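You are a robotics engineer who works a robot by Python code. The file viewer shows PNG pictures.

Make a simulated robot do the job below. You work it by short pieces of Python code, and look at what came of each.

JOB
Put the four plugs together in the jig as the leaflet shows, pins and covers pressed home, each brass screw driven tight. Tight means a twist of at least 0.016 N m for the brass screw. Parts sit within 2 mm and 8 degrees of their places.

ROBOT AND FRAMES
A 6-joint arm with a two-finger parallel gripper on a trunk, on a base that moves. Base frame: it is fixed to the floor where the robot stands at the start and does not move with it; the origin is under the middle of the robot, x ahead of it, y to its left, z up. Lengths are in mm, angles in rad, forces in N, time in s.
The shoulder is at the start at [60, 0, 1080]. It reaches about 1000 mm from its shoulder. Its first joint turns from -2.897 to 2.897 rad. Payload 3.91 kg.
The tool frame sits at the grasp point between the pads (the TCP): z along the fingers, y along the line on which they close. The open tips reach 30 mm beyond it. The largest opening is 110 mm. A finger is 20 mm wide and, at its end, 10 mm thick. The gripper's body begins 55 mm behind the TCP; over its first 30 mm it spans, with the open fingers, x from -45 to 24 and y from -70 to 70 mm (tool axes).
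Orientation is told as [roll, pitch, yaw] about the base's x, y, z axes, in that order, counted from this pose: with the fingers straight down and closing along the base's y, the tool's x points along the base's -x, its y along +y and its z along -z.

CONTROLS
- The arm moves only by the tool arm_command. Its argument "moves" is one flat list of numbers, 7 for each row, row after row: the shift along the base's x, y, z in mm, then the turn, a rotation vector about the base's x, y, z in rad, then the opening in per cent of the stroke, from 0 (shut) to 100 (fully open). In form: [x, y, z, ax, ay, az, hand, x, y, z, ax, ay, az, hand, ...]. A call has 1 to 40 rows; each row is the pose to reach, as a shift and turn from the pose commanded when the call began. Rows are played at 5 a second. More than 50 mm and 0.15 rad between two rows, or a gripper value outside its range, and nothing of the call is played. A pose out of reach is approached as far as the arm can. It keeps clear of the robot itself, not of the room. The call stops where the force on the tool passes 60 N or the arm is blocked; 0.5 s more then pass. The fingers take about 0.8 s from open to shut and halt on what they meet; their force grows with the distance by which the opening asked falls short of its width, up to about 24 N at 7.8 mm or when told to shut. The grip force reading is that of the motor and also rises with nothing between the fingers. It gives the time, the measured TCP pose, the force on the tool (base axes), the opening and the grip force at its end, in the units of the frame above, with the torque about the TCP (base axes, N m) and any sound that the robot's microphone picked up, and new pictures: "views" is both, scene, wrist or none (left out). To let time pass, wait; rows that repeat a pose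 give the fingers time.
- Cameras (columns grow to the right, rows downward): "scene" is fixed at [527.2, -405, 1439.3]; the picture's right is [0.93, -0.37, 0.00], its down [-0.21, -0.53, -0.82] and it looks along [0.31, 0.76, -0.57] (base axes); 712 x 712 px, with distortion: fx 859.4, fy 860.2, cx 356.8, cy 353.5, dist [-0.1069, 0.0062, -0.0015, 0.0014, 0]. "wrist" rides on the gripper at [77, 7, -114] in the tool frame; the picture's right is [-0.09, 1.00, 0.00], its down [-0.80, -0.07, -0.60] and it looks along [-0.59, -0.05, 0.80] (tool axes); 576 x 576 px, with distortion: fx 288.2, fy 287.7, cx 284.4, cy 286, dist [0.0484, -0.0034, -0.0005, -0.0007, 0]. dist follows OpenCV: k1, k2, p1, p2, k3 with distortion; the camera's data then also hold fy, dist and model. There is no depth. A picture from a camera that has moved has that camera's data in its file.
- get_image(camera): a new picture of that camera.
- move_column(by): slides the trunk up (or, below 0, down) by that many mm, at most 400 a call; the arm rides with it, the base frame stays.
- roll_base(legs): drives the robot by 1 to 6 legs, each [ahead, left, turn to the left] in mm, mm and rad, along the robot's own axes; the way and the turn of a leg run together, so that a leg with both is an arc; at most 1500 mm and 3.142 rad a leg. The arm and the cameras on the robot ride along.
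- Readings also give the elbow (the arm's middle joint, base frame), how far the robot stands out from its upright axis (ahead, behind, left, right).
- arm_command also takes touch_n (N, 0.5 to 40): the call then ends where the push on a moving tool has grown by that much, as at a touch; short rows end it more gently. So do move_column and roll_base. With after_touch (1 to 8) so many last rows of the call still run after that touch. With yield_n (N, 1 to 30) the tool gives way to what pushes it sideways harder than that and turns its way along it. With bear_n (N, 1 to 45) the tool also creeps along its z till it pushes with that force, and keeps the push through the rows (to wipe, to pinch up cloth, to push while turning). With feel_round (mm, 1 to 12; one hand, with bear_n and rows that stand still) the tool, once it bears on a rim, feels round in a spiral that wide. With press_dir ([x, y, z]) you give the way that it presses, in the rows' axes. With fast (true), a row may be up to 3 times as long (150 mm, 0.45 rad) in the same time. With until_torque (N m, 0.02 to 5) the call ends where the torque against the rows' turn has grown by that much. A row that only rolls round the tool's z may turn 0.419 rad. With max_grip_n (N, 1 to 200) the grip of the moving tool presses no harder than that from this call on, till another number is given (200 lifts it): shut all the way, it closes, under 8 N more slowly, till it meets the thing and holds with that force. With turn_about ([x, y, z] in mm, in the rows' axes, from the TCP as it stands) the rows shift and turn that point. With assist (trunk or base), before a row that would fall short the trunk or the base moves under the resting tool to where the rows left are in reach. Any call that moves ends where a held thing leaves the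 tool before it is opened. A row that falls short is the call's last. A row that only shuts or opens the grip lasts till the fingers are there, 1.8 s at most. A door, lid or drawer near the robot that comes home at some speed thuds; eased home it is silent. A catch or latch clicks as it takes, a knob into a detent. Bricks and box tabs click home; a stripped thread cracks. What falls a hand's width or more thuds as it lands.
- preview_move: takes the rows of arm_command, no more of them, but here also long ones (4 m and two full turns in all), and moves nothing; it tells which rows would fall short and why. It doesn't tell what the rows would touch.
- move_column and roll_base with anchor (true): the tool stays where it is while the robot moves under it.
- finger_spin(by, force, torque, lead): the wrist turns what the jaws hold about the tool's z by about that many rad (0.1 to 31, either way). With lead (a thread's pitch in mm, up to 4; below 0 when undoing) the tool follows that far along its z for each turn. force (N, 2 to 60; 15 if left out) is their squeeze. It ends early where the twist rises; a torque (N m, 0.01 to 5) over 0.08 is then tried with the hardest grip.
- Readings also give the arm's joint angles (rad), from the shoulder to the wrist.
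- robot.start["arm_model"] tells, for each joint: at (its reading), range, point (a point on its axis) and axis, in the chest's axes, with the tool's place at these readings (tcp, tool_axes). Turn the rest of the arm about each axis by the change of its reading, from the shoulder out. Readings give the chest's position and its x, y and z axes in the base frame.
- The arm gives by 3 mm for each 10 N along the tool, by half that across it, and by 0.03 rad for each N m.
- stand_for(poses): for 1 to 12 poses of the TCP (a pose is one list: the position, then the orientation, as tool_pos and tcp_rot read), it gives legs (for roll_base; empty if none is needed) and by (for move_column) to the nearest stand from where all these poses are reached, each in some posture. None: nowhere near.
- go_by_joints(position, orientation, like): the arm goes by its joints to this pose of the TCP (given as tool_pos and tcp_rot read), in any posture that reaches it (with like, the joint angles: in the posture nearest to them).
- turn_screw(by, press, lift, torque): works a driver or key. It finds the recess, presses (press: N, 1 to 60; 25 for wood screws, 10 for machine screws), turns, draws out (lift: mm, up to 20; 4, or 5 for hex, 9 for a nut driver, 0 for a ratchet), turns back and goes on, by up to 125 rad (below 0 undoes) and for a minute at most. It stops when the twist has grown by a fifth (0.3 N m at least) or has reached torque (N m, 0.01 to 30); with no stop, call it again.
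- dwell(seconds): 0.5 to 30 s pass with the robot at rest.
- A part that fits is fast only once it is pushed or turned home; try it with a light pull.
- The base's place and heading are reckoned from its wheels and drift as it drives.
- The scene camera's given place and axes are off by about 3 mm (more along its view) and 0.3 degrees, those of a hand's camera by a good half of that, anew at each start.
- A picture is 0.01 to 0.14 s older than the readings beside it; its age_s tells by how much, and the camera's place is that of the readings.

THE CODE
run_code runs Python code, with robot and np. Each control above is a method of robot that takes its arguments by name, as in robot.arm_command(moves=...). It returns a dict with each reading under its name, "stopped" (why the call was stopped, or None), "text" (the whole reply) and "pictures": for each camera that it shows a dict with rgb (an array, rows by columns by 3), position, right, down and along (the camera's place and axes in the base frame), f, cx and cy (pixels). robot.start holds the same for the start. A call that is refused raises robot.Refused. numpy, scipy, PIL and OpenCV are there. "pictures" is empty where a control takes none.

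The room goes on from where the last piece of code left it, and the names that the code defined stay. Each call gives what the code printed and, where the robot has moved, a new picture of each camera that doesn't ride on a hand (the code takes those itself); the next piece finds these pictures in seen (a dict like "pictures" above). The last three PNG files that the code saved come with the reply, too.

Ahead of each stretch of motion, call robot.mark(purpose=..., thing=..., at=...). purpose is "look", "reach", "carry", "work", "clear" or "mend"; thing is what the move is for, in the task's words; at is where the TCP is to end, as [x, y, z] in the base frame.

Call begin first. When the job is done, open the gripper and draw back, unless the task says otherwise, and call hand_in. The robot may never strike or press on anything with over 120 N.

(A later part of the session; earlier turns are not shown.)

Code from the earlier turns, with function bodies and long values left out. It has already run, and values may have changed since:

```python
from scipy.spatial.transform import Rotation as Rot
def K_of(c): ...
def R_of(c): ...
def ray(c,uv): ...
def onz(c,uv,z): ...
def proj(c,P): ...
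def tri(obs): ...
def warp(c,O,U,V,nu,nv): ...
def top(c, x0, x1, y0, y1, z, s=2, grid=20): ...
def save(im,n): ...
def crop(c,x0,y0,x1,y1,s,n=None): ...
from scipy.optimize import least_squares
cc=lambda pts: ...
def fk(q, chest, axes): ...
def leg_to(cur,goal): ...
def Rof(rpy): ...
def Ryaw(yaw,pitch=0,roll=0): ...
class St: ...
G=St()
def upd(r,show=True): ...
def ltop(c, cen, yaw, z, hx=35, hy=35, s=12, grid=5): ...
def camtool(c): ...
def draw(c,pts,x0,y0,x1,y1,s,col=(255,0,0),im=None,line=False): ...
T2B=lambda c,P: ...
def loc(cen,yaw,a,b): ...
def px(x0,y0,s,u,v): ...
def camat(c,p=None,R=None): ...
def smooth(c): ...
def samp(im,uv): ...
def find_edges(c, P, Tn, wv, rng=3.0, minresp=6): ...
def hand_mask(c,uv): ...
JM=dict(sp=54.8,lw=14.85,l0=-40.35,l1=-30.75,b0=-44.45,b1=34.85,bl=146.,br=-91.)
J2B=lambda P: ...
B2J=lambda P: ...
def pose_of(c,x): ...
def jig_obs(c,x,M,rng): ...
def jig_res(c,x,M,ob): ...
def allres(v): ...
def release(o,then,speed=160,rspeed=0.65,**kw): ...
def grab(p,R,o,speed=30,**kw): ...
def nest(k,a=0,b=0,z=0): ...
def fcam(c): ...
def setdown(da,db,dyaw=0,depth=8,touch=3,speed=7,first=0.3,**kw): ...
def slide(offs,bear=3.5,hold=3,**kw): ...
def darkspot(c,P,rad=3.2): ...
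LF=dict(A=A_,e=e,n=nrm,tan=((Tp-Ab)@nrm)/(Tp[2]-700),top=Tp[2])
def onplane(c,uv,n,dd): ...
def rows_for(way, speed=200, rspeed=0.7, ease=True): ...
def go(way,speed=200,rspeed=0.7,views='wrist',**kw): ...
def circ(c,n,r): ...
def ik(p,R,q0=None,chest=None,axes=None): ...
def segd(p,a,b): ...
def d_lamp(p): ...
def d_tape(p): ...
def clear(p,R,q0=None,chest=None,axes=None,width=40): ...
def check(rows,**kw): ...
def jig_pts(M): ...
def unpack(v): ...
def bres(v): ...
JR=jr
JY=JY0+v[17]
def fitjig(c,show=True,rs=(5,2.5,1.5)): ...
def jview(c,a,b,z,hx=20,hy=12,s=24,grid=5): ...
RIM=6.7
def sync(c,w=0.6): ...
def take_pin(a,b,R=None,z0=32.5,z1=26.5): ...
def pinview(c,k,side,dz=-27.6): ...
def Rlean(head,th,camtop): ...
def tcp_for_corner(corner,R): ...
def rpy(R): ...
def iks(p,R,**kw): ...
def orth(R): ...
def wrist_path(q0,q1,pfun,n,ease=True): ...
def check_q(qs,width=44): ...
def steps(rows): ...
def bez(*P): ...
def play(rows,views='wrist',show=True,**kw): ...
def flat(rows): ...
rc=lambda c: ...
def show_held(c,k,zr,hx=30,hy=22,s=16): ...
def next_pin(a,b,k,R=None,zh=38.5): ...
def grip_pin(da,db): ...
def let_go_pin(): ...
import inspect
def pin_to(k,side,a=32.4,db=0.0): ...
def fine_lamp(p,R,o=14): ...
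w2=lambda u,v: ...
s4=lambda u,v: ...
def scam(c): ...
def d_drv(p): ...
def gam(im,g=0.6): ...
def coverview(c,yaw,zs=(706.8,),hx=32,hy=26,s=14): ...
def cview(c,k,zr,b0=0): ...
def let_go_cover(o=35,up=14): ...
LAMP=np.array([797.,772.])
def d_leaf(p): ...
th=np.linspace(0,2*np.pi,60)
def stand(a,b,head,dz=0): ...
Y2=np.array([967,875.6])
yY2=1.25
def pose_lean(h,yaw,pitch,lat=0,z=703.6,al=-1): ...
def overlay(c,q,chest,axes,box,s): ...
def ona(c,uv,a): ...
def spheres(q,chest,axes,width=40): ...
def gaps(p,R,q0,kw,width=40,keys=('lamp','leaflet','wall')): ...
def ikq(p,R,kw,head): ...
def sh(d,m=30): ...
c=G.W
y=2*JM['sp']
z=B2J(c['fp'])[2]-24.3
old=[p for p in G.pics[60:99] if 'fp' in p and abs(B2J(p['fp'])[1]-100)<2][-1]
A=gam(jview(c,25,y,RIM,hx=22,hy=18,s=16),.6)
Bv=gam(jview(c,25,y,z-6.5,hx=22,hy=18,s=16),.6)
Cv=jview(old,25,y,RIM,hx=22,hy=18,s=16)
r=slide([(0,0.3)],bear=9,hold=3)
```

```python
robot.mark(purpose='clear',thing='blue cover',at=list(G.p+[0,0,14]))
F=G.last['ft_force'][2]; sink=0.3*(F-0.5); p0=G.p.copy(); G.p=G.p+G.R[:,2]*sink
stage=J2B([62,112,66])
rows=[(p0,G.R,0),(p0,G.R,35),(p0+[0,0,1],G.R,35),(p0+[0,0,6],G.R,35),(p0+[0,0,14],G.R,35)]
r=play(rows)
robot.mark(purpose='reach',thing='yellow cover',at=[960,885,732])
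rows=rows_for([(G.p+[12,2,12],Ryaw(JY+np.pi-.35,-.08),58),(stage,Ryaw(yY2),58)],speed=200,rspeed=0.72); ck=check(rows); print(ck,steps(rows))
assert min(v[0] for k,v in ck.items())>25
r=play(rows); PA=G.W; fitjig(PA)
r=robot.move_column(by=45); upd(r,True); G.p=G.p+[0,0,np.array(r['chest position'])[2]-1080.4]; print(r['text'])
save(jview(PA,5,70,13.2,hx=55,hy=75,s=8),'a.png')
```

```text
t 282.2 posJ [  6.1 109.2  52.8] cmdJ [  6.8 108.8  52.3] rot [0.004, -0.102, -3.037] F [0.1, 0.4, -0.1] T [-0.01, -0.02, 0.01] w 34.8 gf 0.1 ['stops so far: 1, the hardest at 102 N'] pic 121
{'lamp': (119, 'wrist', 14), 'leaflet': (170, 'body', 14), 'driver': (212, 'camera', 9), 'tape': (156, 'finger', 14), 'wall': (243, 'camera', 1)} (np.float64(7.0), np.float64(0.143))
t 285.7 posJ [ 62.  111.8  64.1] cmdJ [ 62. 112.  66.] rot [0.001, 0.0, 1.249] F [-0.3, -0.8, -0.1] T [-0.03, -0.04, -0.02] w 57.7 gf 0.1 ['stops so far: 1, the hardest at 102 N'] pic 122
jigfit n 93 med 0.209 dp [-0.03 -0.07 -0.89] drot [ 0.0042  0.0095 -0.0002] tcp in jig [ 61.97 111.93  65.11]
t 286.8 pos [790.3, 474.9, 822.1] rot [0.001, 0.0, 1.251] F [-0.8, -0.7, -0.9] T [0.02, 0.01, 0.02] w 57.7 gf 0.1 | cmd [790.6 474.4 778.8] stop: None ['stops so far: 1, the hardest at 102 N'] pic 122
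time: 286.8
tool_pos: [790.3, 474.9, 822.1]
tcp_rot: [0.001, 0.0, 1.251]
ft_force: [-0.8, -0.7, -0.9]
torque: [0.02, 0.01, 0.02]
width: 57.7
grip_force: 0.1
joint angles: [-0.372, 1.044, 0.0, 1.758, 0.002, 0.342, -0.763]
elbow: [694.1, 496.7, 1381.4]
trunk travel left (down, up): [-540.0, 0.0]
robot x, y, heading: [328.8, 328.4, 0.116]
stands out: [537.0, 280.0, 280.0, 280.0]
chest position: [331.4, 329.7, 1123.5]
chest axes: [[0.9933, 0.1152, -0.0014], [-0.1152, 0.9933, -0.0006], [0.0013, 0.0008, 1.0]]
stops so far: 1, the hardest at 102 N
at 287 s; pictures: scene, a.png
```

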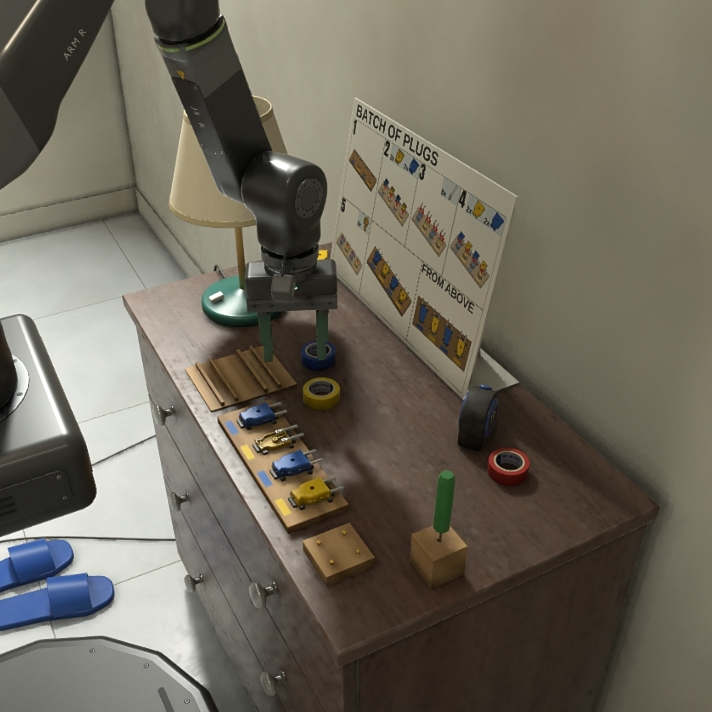

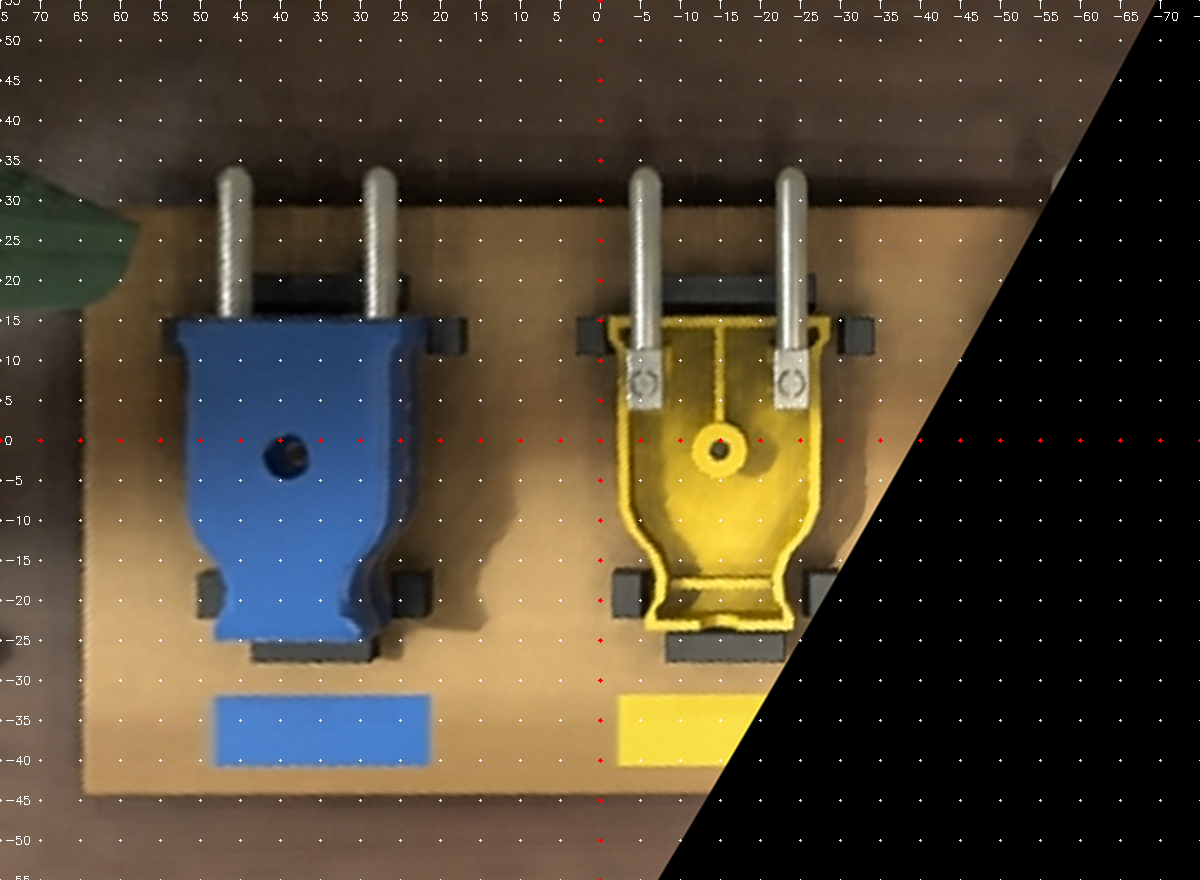

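```python
r0=robot.get_image(camera='wrist'); c=r0['pictures']['wrist']; c.update(tp=G.mp.copy(),tR=G.mR.copy(),cp=G.p.copy(),cR=G.R.copy()); PB=c; fitjig(PB)
cur=G.last['robot x, y, heading']; gp=J2B([-352,213,0]); goal=[gp[0],gp[1],0.7]
leg=leg_to(cur,goal); print(cur,goal,leg)
r=robot.roll_base(legs=[leg],anchor=True); upd(r,True); print(r['text'])
```

```text
jigfit n 105 med 0.185 dp [-0.61  0.39 -0.52] drot [-0.0001  0.0038  0.0002] tcp in jig [ 61.39 112.39 108.58]
[328.8, 328.4, 0.116] [np.float64(368.11117257651773), np.float64(530.2469730418807), 0.7] [117.83950524336335, 172.11642824513353, 0.584]
t 292.0 pos [789.6, 470.5, 823.0] rot [0.001, 0.0, 1.251] F [0.1, 0.2, -0.5] T [0.02, 0.02, 0.05] w 57.7 gf 0.1 | cmd [790.6 474.4 821.9] stop: None ['stops so far: 1, the hardest at 102 N'] pic 122
time: 292.0
tool_pos: [789.6, 470.5, 823.0]
tcp_rot: [0.001, 0.0, 1.251]
ft_force: [0.1, 0.2, -0.5]
torque: [0.02, 0.02, 0.05]
width: 57.7
grip_force: 0.1
joint angles: [0.777, 1.026, 0.0, 1.866, -0.002, 0.25, -1.328]
elbow: [752.4, 537.7, 1390.0]
trunk travel left (down, up): [-539.0, 1.0]
robot x, y, heading: [366.7, 528.5, 0.692]
stands out: [391.0, 280.0, 280.0, 375.0]
chest position: [367.1, 528.2, 1123.9]
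chest axes: [[0.7676, 0.6409, -0.0009], [-0.6409, 0.7677, 0.001], [0.0014, -0.0002, 1.0]]
stops so far: 1, the hardest at 102 N
at 292 s; pictures: scene
```

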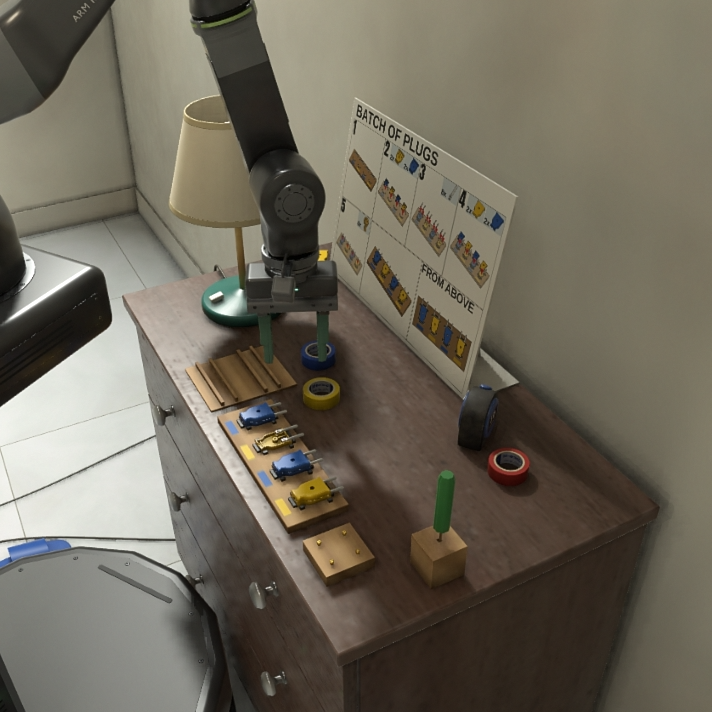

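```python
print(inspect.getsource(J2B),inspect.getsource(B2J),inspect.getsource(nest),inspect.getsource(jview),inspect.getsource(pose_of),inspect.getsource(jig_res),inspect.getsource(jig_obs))
G.p=G.mp.copy()
r0=robot.get_image(camera='wrist'); c=r0['pictures']['wrist']; c.update(tp=G.mp.copy(),tR=G.mR.copy(),cp=G.p.copy(),cR=G.R.copy()); PC=c
x=np.zeros(6); x[:3]=PB['fp']-c['cp']; x[3:]=PB['x'][3:]; x0=x.copy()
for rng in (7,5,2.5,1.5):
    ob=jig_obs(c,x,JM,rng)
    o=least_squares(lambda x:np.r_[jig_res(c,x,JM,ob)/.25,(x-x0)[:3]/[8,8,1],(x-x0)[3:]/[.0015,.0015,.03]],x,loss='soft_l1',x_scale=[1,1,1,.005,.005,.005]); x=o.x
e=jig_res(c,x,JM,ob); c['x']=x; c['fp'],c['fR']=pose_of(c,x)
print(ob[2].sum(),np.median(abs(e)),x,c['fp'],PB['fp'],PB['tp'],PB['x'])
save(np.hstack([jview(PB,5,60,13.2,hx=55,hy=85,s=5),jview(PC,5,60,13.2,hx=55,hy=85,s=5)]),'a.png')
```

```text
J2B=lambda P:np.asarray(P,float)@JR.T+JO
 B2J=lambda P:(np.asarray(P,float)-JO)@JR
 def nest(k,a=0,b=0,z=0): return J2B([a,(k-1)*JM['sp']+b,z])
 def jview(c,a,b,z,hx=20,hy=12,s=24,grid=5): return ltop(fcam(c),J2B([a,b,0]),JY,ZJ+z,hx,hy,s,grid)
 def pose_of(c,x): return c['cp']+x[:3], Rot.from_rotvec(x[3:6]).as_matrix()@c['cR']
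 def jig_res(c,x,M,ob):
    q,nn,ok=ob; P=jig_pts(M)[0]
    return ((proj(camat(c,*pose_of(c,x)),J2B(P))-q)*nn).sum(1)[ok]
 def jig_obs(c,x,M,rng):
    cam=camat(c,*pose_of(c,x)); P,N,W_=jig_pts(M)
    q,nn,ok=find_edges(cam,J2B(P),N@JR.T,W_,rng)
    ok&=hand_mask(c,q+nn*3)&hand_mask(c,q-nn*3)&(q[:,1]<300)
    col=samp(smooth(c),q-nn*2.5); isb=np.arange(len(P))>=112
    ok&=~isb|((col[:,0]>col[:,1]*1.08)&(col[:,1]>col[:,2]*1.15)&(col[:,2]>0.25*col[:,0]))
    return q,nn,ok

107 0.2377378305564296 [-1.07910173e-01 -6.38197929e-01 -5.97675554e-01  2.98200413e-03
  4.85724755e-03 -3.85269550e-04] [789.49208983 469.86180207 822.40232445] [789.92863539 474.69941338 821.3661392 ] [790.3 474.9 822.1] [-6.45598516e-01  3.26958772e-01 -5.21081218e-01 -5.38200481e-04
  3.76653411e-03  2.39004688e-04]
at 292 s; pictures: a.png
```

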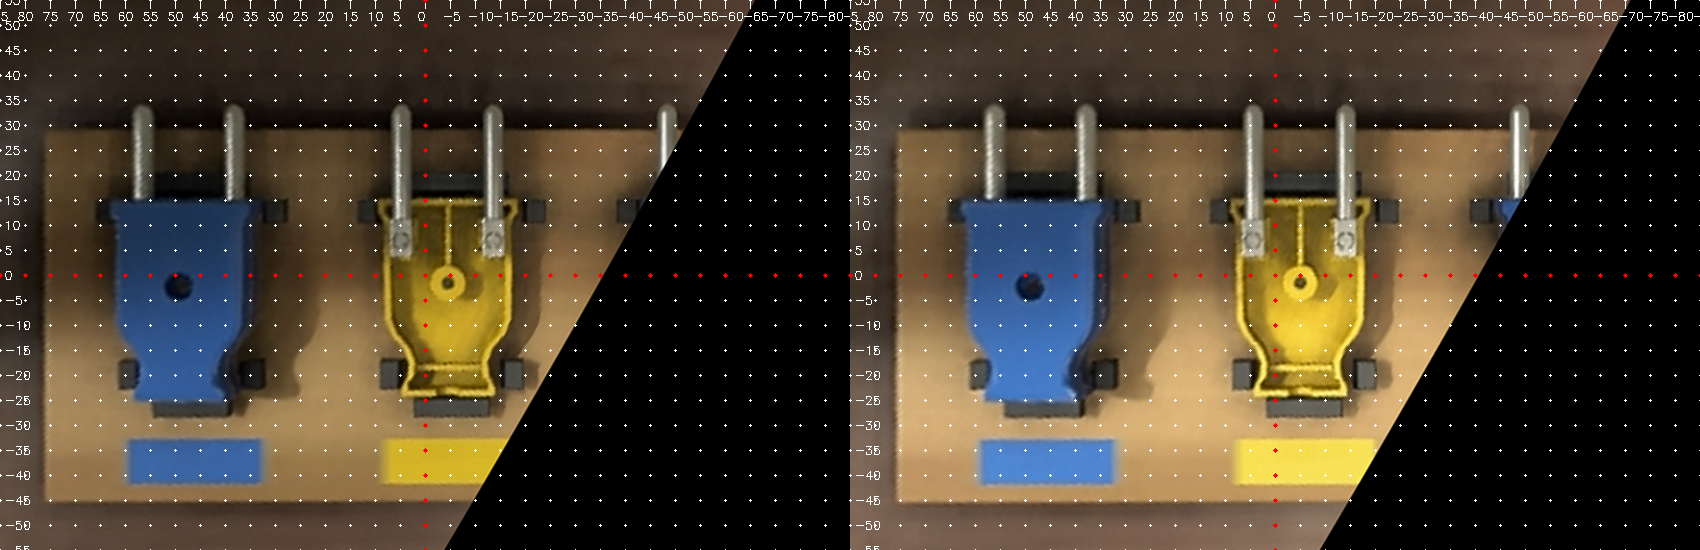

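```python
L=G.last; kw=dict(chest=np.array([366.9,528.4,1124.]),axes=L['chest axes'])
def path_gaps(rows,m=32):
    q=np.array(L['joint angles']);out=[]
    for i,(p,R,o) in enumerate(rows):
        d,q,e=gaps(p,R,q,kw,o); out.append(min(d.values())); print(i,B2J(p).round(0),round(p[2]),sh(d,m),q[[3,5]].round(2),'MISS' if e>1 else '')
    return min(out)
RY2=Ryaw(yY2,0.16)
gY2=np.r_[loc(Y2,yY2,2,13),704.9]-RY2[:,2]*28
print(B2J(gY2))
path_gaps([(gY2+[0,0,z],RY2,62) for z in(0,15,30,60,100,140,180,220,260,300)]);
```

```text
[271.4278785  503.1976592   19.75514351]
0 [271. 503.  20.] 733 {'la-elbow': 30, 'la-forearm': 19, 'la-camera': 26, 'le-body': 26, 'wa-body': 29} [0.86 0.94] 
1 [271. 503.  35.] 748 {'la-forearm': 26, 'la-camera': 22, 'le-body': 25, 'le-finger': 32, 'wa-body': 29} [0.88 0.95] 
2 [271. 503.  50.] 763 {'la-camera': 22, 'le-body': 24, 'le-finger': 30, 'wa-body': 29} [0.9  0.96] 
3 [271. 503.  80.] 793 {'la-camera': 30, 'le-body': 21, 'le-finger': 28, 'wa-body': 29} [0.93 0.99] 
4 [271. 503. 120.] 833 {'le-body': 18, 'le-finger': 26, 'wa-body': 29} [0.96 1.03] 
5 [271. 503. 160.] 873 {'le-body': 18, 'le-finger': 25, 'wa-body': 29} [0.98 1.08] 
6 [271. 503. 200.] 913 {'le-body': 19, 'le-finger': 25, 'wa-body': 29} [0.98 1.14] 
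7 [271. 503. 240.] 953 {'le-body': 25, 'le-finger': 27, 'wa-body': 29} [0.98 1.2 ] 
8 [271. 503. 280.] 993 {'le-finger': 30, 'wa-body': 29} [0.97 1.27] 
9 [271. 503. 320.] 1033 {'wa-body': 29} [0.94 1.35]
at 292 s; pictures: none, as the robot has not moved
```

```python
from scipy.interpolate import CubicSpline
def spline_rows(pts,R0_,R1_,o,step=42,rot=(0,1),slow_end=(.35,.7),slow_start=(.45,.8)):
    pts=np.array(pts,float); d=np.r_[0,np.cumsum(np.linalg.norm(np.diff(pts,axis=0),axis=1)**.5)]
    cs=CubicSpline(d,pts,bc_type='natural'); u=np.linspace(0,d[-1],600); P=cs(u); s=np.r_[0,np.cumsum(np.linalg.norm(np.diff(P,axis=0),axis=1))]
    n=max(0,int(np.ceil(s[-1]/step-sum(slow_end)-sum(slow_start)))); w=np.r_[slow_start,np.ones(n),slow_end[::-1]]
    rv=Rot.from_matrix(R1_@R0_.T).as_rotvec(); rows=[]
    for f in np.cumsum(w)/w.sum():
        p=np.array([np.interp(f*s[-1],s,P[:,i]) for i in range(3)]); k=np.clip((f-rot[0])/(rot[1]-rot[0]),0,1)
        rows.append((p,Rot.from_rotvec(rv*k).as_matrix()@R0_,o))
    return rows
Jz=lambda a,b,z:np.r_[J2B([a,b,0])[:2],z]
hv=gY2+[0,0,26]
ptsY=[G.p,Jz(150,190,950),Jz(225,360,1062),Jz(262,505,1015),Jz(269,515,860),hv]
rows=spline_rows(ptsY,G.R,RY2,62,rot=(0.1,0.6),slow_end=(.2,.45,.7))
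print(path_gaps(rows,45),steps(rows)); print(robot.preview_move(moves=flat(rows))['text'])
```

```text
0 [ 71. 116. 124.] 837 {} [1.85 0.3 ] 
1 [ 89. 129. 149.] 862 {} [1.82 0.38] 
2 [111. 147. 179.] 892 {} [1.78 0.49] 
3 [132. 168. 210.] 922 {} [1.74 0.59] 
4 [151. 191. 239.] 952 {} [1.68 0.7 ] 
5 [168. 218. 267.] 980 {} [1.63 0.8 ] 
6 [183. 247. 293.] 1006 {} [1.56 0.9 ] 
7 [197. 279. 316.] 1029 {} [1.49 0.99] 
8 [210. 314. 335.] 1047 {'la-finger': 30} [1.41 1.08] 
9 [223. 352. 348.] 1060 {'la-finger': 21} [1.33 1.16] 
10 [234. 392. 352.] 1065 {'la-finger': 24} [1.24 1.22] 
11 [245. 433. 348.] 1061 {'la-finger': 39} [1.15 1.28] 
12 [254. 471. 334.] 1047 {'le-finger': 37} [1.06 1.31] 
13 [261. 502. 307.] 1020 {'le-finger': 37, 'wa-body': 39} [0.99 1.3 ] 
14 [266. 518. 269.] 982 {'le-finger': 45, 'wa-body': 34} [0.96 1.26] 
15 [268. 522. 227.] 940 {'le-body': 40, 'wa-body': 32} [0.96 1.2 ] 
16 [269. 520. 185.] 898 {'le-body': 35, 'le-finger': 42, 'wa-wrist': 45, 'wa-body': 31} [0.96 1.14] 
17 [269. 515. 144.] 857 {'le-body': 29, 'le-finger': 36, 'wa-wrist': 44, 'wa-body': 31} [0.96 1.07] 
18 [270. 509. 102.] 815 {'la-camera': 36, 'le-body': 25, 'le-finger': 32, 'wa-wrist': 44, 'wa-body': 30} [0.94 1.02] 
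19 [271. 506.  73.] 786 {'la-camera': 28, 'le-body': 24, 'le-finger': 31, 'wa-wrist': 43, 'wa-body': 29} [0.92 0.99] 
20 [271. 504.  54.] 767 {'la-forearm': 37, 'la-camera': 23, 'le-flange': 42, 'le-body': 24, 'le-finger': 31, 'wa-wrist': 42, 'wa-body': 29} [0.9  0.97] 
21 [271. 503.  46.] 759 {'la-forearm': 32, 'la-camera': 22, 'le-flange': 41, 'le-body': 25, 'le-finger': 31, 'wa-wrist': 42, 'wa-body': 29} [0.89 0.96] 
20.93253965050436 (np.float64(42.0), np.float64(0.016))
every row is in reach
at 292 s; pictures: scene
```

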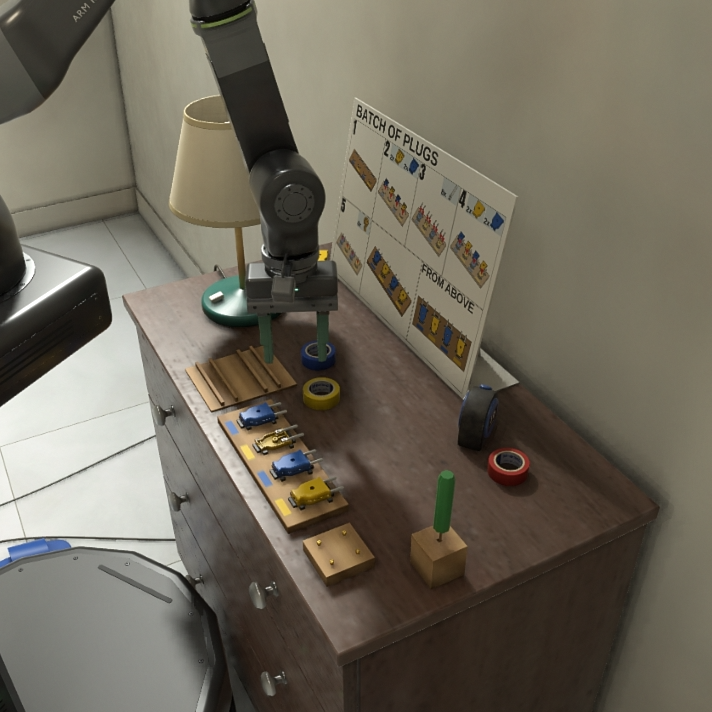

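```python
robot.mark(purpose='reach',thing='yellow cover',at=list(gY2))
top=Jz(264,516,1005)
rows=spline_rows([G.p,Jz(155,190,955),Jz(232,360,1072),top],G.R,RY2,62,rot=(0.1,0.8),slow_end=(.35,.7))
m=path_gaps(rows,40); print(steps(rows)); assert m>27
r=play(rows); PT=G.W
im=crop(PT,0,0,576,576,2).copy(); cam=rc(PT)
for r_,z in[(101,889),(64,1029)]:
    im=draw(cam,np.c_[LAMP[0]+r_*np.cos(th),LAMP[1]+r_*np.sin(th),th*0+z],0,0,576,576,2,(255,0,0),im)
up=LF['n']*LF['tan']+[0,0,1]
im=draw(cam,[LF['A']+426*LF['e']+s*up for s in np.linspace(0,296,30)]+[LF['A']+s*LF['e']+296*up for s in np.linspace(300,426,14)]+[LF['A']+s*LF['e'] for s in np.linspace(200,426,14)]+[np.r_[Y2,707]],0,0,576,576,2,(0,0,255),im)
save(im,'w.png')
```

```text
0 [ 71. 115. 124.] 836 {} [1.85 0.3 ] 
1 [ 89. 127. 148.] 860 {} [1.82 0.38] 
2 [112. 144. 178.] 890 {} [1.78 0.49] 
3 [132. 163. 207.] 920 {} [1.73 0.59] 
4 [151. 185. 236.] 949 {} [1.68 0.7 ] 
5 [168. 209. 264.] 977 {} [1.63 0.8 ] 
6 [183. 236. 291.] 1004 {} [1.56 0.9 ] 
7 [197. 265. 316.] 1029 {} [1.49 0.99] 
8 [211. 297. 337.] 1050 {} [1.42 1.08] 
9 [223. 332. 353.] 1066 {'la-finger': 33} [1.33 1.17] 
10 [235. 371. 360.] 1073 {'la-finger': 30} [1.25 1.23] 
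11 [245. 410. 353.] 1066 {'la-finger': 35} [1.17 1.28] 
12 [252. 447. 337.] 1050 {'le-finger': 39} [1.1  1.29] 
13 [258. 481. 316.] 1029 {'le-finger': 29} [1.04 1.29] 
14 [262. 504. 300.] 1013 {'le-finger': 38, 'wa-body': 38} [0.99 1.29] 
15 [264. 516. 292.] 1005 {'wa-body': 36} [0.96 1.3 ] 
(np.float64(40.8), np.float64(0.016))
t 296.1 posJ [261.4 518.  292.9] cmdJ [264.  516.  292.2] rot [0.003, 0.158, 1.246] F [-0.1, -0.3, 1.1] T [0.0, 0.0, -0.01] w 61.7 gf 0.1 ['stops so far: 1, the hardest at 102 N'] pic 123
at 296 s; pictures: scene, w.png
```

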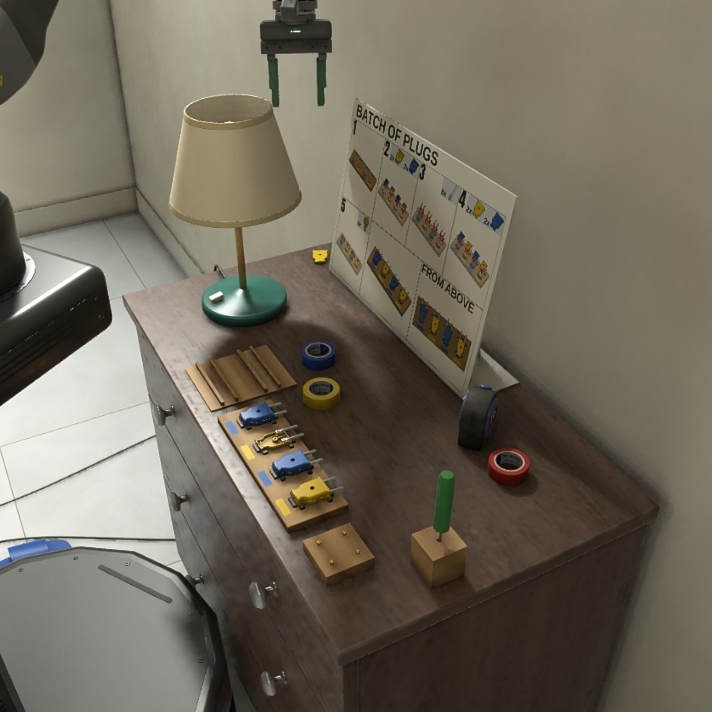

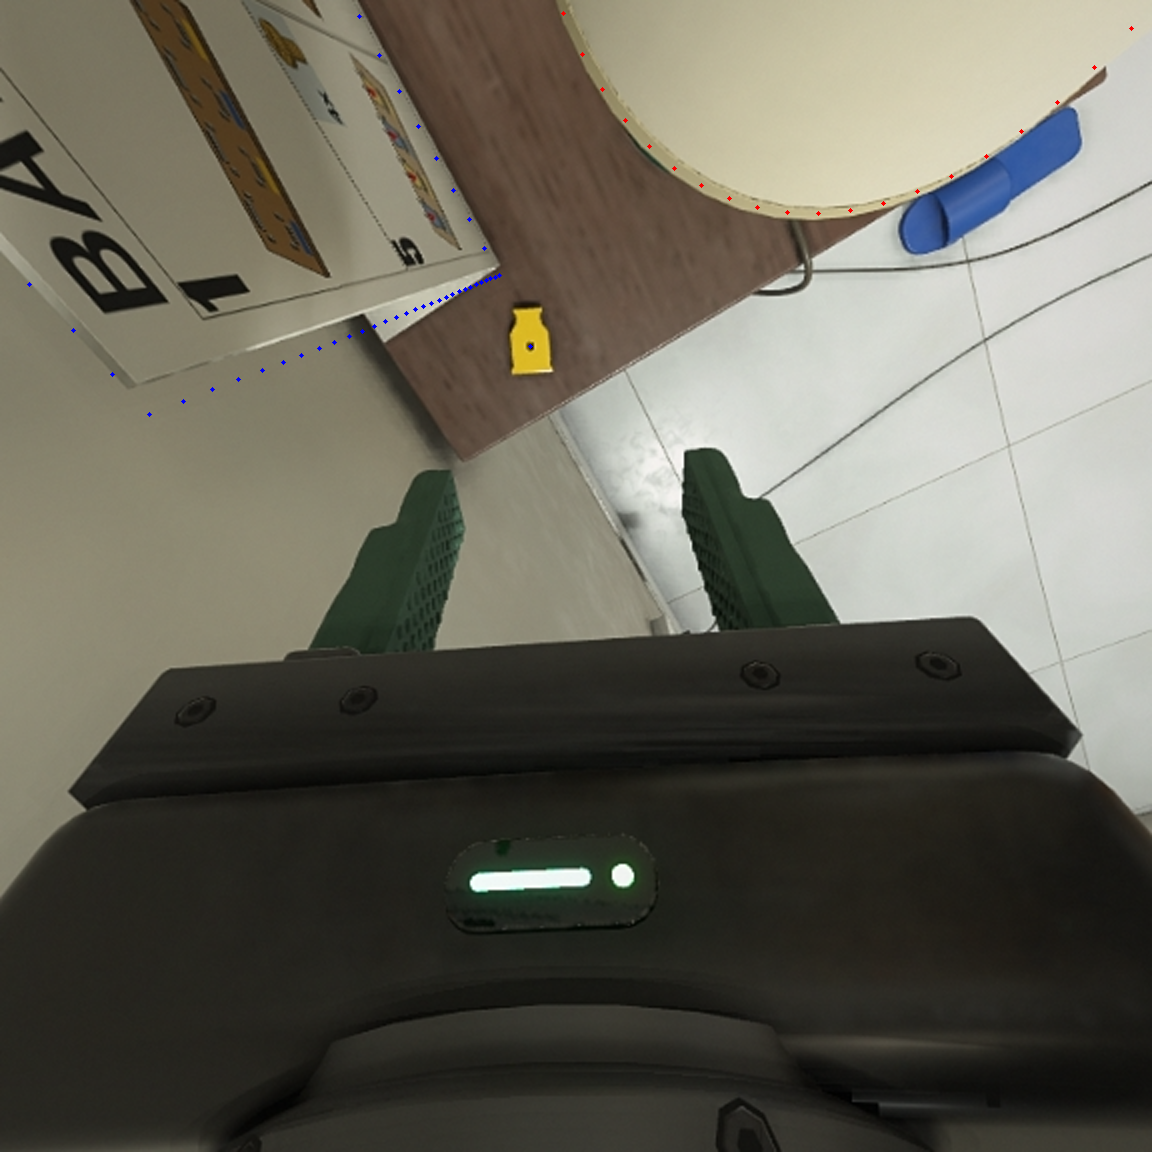

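```python
LAMP=np.array([797.5,775.])
save(ltop(rc(PT),Y2,yY2,707,hx=30,hy=22,s=12),'b.png')
hv=gY2+[0,0,26]
rows=spline_rows([G.p,Jz(268,516,880),hv],G.R,RY2,62,slow_end=(.2,.45,.7))
m=path_gaps(rows,30); print(steps(rows)); assert m>18
r=play(rows)
save(coverview(G.W,yY2,(700.5,706.8),hy=34,s=12),'a.png')
```

```text
0 [265. 516. 275.] 988 {} [0.97 1.27] 
1 [266. 517. 245.] 958 {} [0.97 1.22] 
2 [267. 517. 208.] 921 {} [0.97 1.16] 
3 [268. 516. 171.] 883 {} [0.97 1.11] 
4 [269. 514. 133.] 846 {'le-body': 28} [0.95 1.06] 
5 [270. 510.  96.] 809 {'le-body': 25, 'wa-body': 30} [0.93 1.01] 
6 [271. 506.  70.] 783 {'la-camera': 26, 'le-body': 24, 'wa-body': 29} [0.91 0.98] 
7 [271. 504.  53.] 766 {'la-camera': 22, 'le-body': 25, 'wa-body': 29} [0.9  0.97] 
8 [271. 503.  46.] 759 {'la-forearm': 30, 'la-camera': 20, 'le-body': 25, 'wa-body': 29} [0.89 0.96] 
(np.float64(37.5), np.float64(0.0))
t 298.2 posJ [270.1 502.2  45.2] cmdJ [271.4 503.2  45.8] rot [0.003, 0.16, 1.246] F [0.1, 0.1, -0.4] T [0.01, 0.04, 0.02] w 61.7 gf 0.1 ['stops so far: 1, the hardest at 102 N'] pic 124
at 298 s; pictures: scene, b.png, a.png
```

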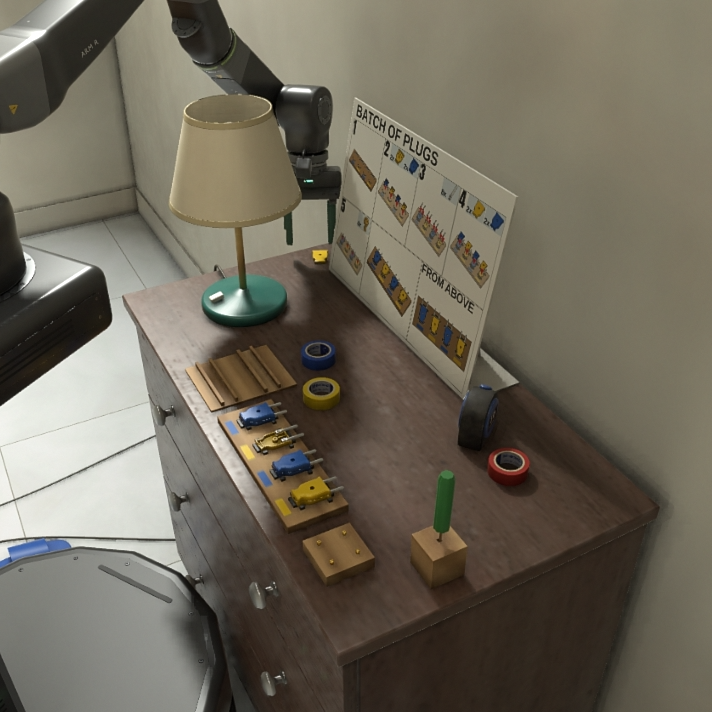

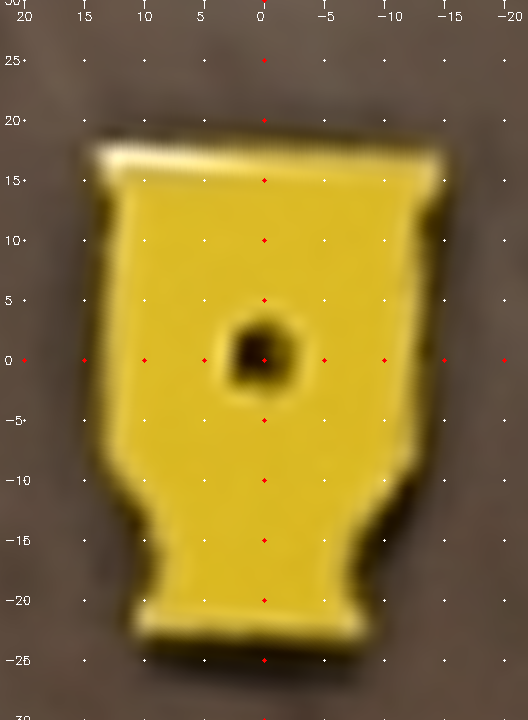

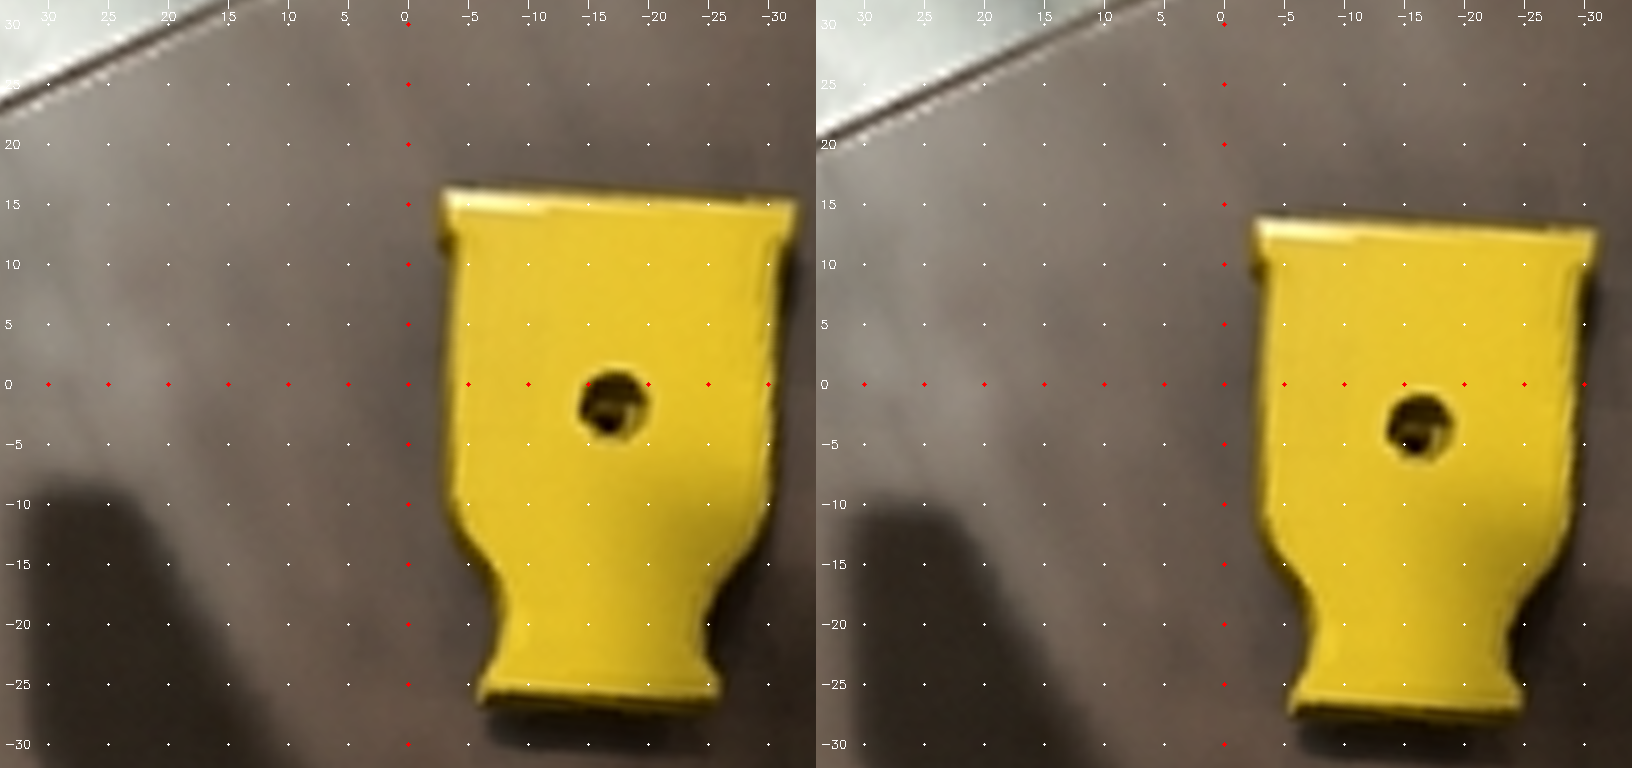

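```python
Rg=Ryaw(yY2-.035,0.16,0)
g=G.p+np.r_[loc([0,0],yY2,-2.2,-3.6),0]; g[2]=gY2[2]; path_gaps([(g,Rg,62)])
robot.mark(purpose='reach',thing='yellow cover',at=list(g))
rows=rows_for([(g+[0,0,14],Rg,62),(g+[0,0,5],Rg,62)],speed=25,ease=False)
for dz in np.arange(3.5,-3.1,-1.5): rows.append((g+[0,0,dz],Rg,62))
p=rows[-1][0]+[0,0,1.0]; rows+=[(p,Rg,62),(p,Rg,48),(p,Rg,36),(p,Rg,0)]
r=play(rows,touch_n=2,after_touch=4); assert 23<r['width']<29
save(coverview(G.W,yY2-.035,(700.5,707.)),'b.png'); PG=G.W
print(G.p,r['tool_pos'])
```

```text
0 [274. 500.  20.] 733 {'la-elbow': 28, 'la-forearm': 15, 'la-camera': 24, 'le-body': 22, 'le-finger': 30, 'wa-body': 26} [0.85 0.95] 
t 302.0 posJ [272.1 500.9  19.5] cmdJ [273.9 499.9  19.5] rot [0.006, 0.164, 1.215] F [0.9, -0.1, -0.4] T [-0.03, 0.0, 0.01] w 26.5 gf 24.2 ['a touch in row 11; it went on from row 12', 'stops so far: 1, the hardest at 102 N'] pic 125
[959.49461777 882.80000859 732.31451159] [957.6, 883.6, 732.3]
at 302 s; pictures: scene, b.png
```

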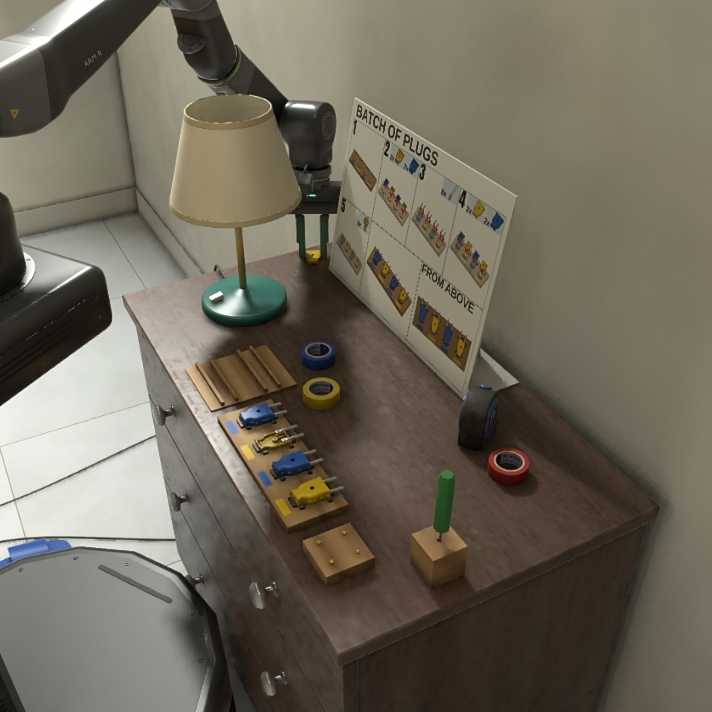

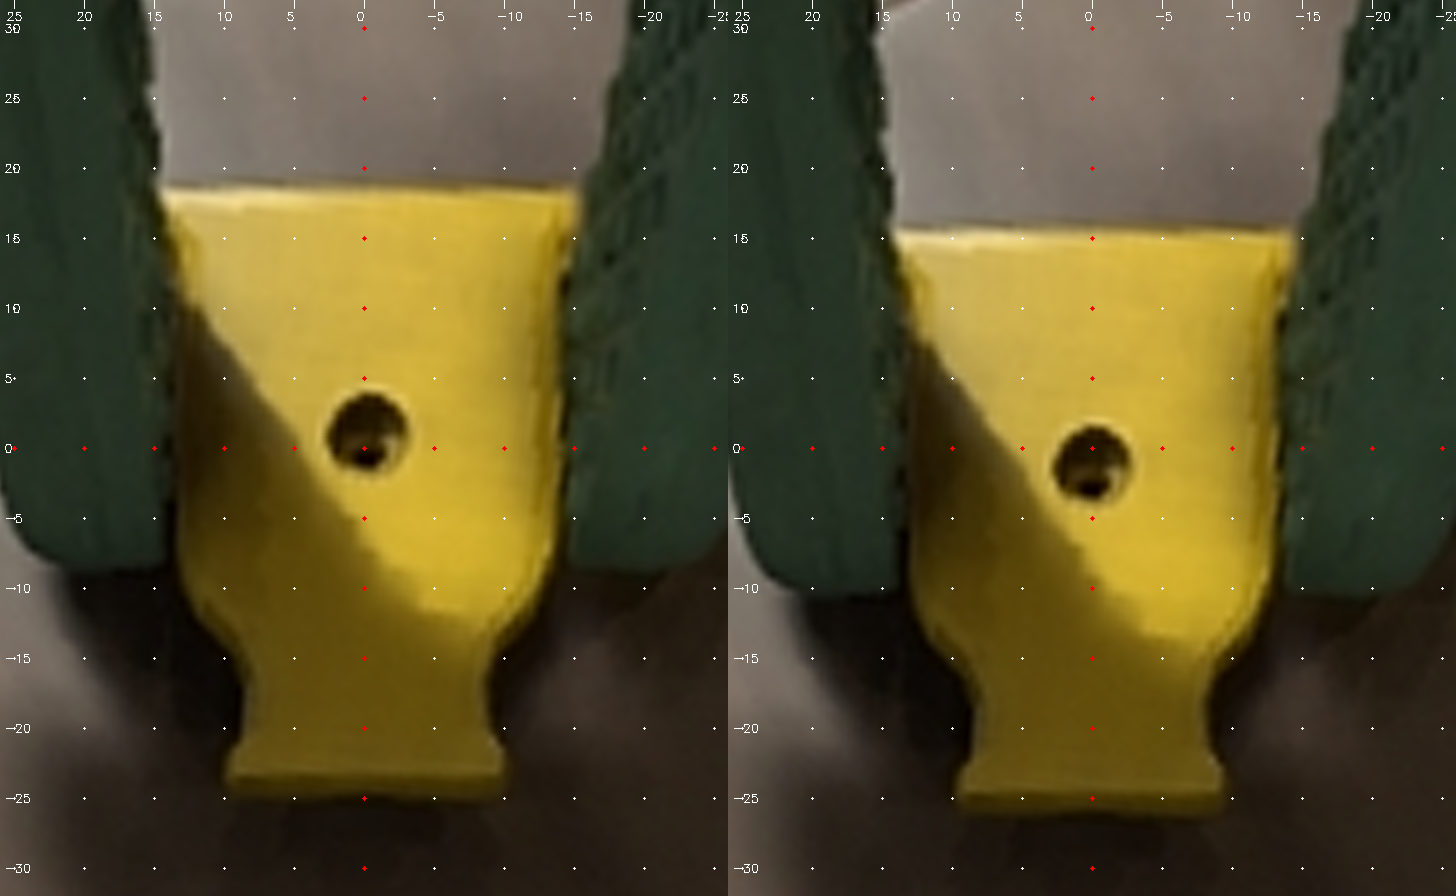

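```python
Rp=Ryaw(JY,0.16,0); t=nest(2,8.9,0.5,45.5)
robot.mark(purpose='carry',thing='yellow cover',at=list(t-[0,0,7]))
pts=[G.p,Jz(271,507,790),Jz(268,516,890),Jz(260,505,1015),Jz(232,360,1072),Jz(150,190,960),Jz(45,75,810),t+[2,0,10],t]
rows=spline_rows(pts,G.R,Rp,0,rot=(0.55,0.95),slow_start=(.25,.55,.85),slow_end=(.12,.25,.45,.7),step=45)
rows=[(p,R,27) for p,R,o in rows]; m=path_gaps(rows,30); rows=[(p,R,0) for p,R,o in rows]; print(steps(rows),len(rows)); assert m>15
pv=robot.preview_move(moves=flat(rows)); print(pv['text']); assert 'every row' in pv['text']
r=play(rows); fitjig(G.W); print(r['joint angles'])
save(cview(G.W,2,-25.3),'a.png')
```

```text
0 [273. 501.  30.] 743 {'la-forearm': 21, 'la-camera': 21, 'le-body': 23, 'wa-body': 26} [0.87 0.96] 
1 [272. 504.  54.] 767 {'la-camera': 21, 'le-body': 23, 'wa-body': 27} [0.89 0.98] 
2 [271. 508.  90.] 803 {'le-body': 22, 'wa-body': 29} [0.93 1.01] 
3 [269. 512. 134.] 846 {'le-body': 25} [0.95 1.06] 
4 [268. 516. 177.] 890 {'le-body': 30} [0.96 1.12] 
5 [266. 520. 220.] 933 {} [0.96 1.19] 
6 [264. 519. 263.] 976 {} [0.97 1.25] 
7 [260. 504. 303.] 1016 {} [0.99 1.3 ] 
8 [255. 473. 333.] 1046 {} [1.05 1.31] 
9 [248. 435. 351.] 1064 {} [1.12 1.31] 
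10 [240. 393. 360.] 1072 {} [1.19 1.28] 
11 [230. 351. 358.] 1071 {} [1.28 1.23] 
12 [216. 312. 346.] 1059 {} [1.37 1.16] 
13 [201. 277. 326.] 1039 {} [1.45 1.08] 
14 [184. 245. 302.] 1015 {} [1.52 1.01] 
15 [167. 216. 275.] 987 {} [1.58 0.93] 
16 [149. 189. 246.] 959 {} [1.63 0.85] 
17 [130. 163. 216.] 929 {} [1.68 0.76] 
18 [110. 139. 187.] 899 {} [1.72 0.68] 
19 [ 90. 116. 156.] 869 {} [1.75 0.59] 
20 [ 68.  94. 126.] 839 {} [1.77 0.51] 
21 [44. 74. 96.] 809 {} [1.79 0.42] 
22 [25. 62. 75.] 788 {} [1.81 0.36] 
23 [14. 56. 60.] 773 {} [1.82 0.31] 
24 [ 9. 55. 51.] 763 {} [1.82 0.28] 
25 [ 9. 55. 46.] 758 {} [1.82 0.27] 
(np.float64(43.4), np.float64(0.125)) 26
every row is in reach
t 307.6 posJ [ 6.6 59.2 44. ] cmdJ [ 8.9 55.4 45.5] rot [0.001, 0.16, 0.111] F [0.1, 0.2, 0.0] T [0.01, -0.01, -0.02] w 26.5 gf 23.8 ['stops so far: 1, the hardest at 102 N'] pic 126
jigfit n 216 med 0.073 dp [-1.61  2.18 -0.73] drot [0.0012 0.0026 0.0015] tcp in jig [ 7.29 57.57 44.77]
[0.922, 1.211, 0.0, 1.829, -0.201, 0.257, -0.138]
at 308 s; pictures: scene, a.png
```

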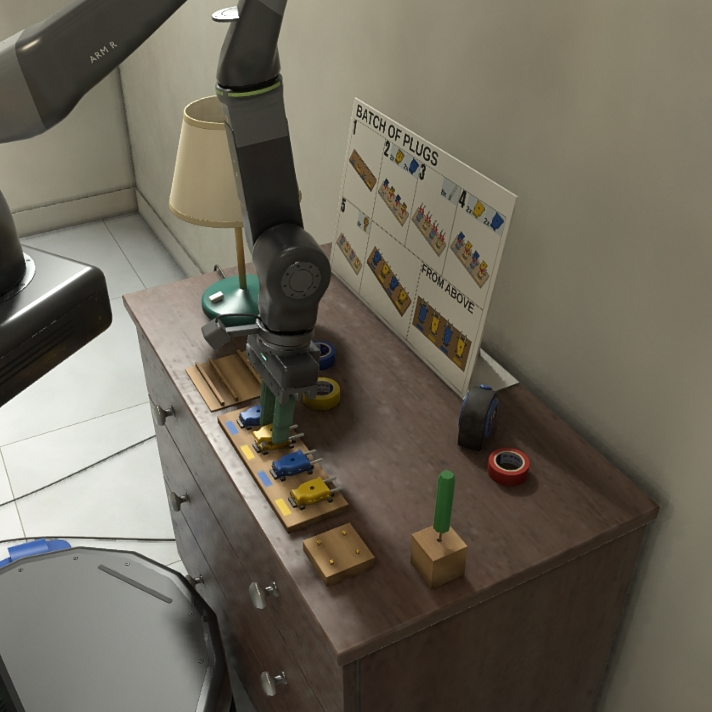

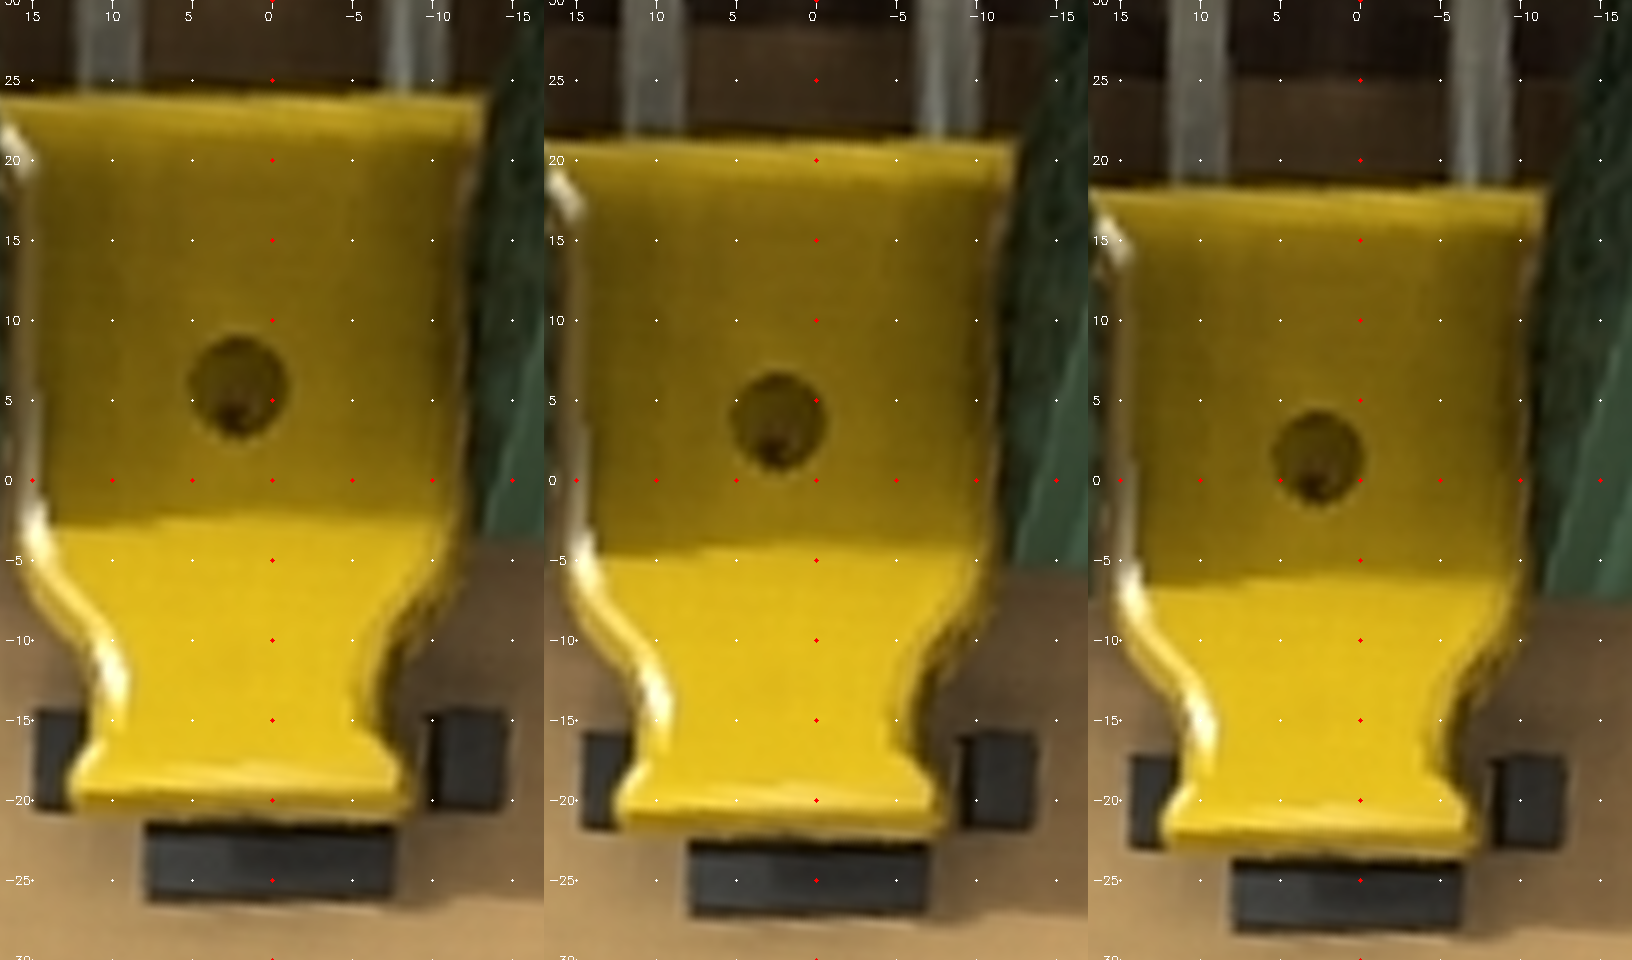

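```python
G.p=G.p+JR@np.array([-1.6,2.1,-0.7])
robot.mark(purpose='work',thing='yellow cover',at=list(nest(2,9.1,0.6,38.5)))
p=G.p+JR@np.array([1.9,-1.9,0])
rows=[(p-[0,0,.3],G.R,0),(p-[0,0,1.2],G.R,0)]+[(p-[0,0,z],G.R,0) for z in np.arange(2.7,11,1.6)]
r=play(rows,touch_n=8); fitjig(G.W)
print(r.get('heard'))
save(cview(G.W,2,-25.3),'a.png')
```

```text
t 309.9 posJ [ 9.7 54.9 37. ] cmdJ [ 9.2 55.6 37. ] rot [0.003, 0.16, 0.111] F [0.9, -1.0, 2.7] T [0.04, 0.04, 0.03] w 26.5 gf 24.1 ['heard: snap', 'stops so far: 1, the hardest at 102 N', 'stopped in row 8: the force on the tool changed by as much as was aske'] pic 127
jigfit n 214 med 0.089 dp [ 0.56 -0.49  0.96] drot [0.0018 0.0032 0.0018] tcp in jig [ 9.76 55.1  37.97]
snap
at 310 s; pictures: scene, a.png
```

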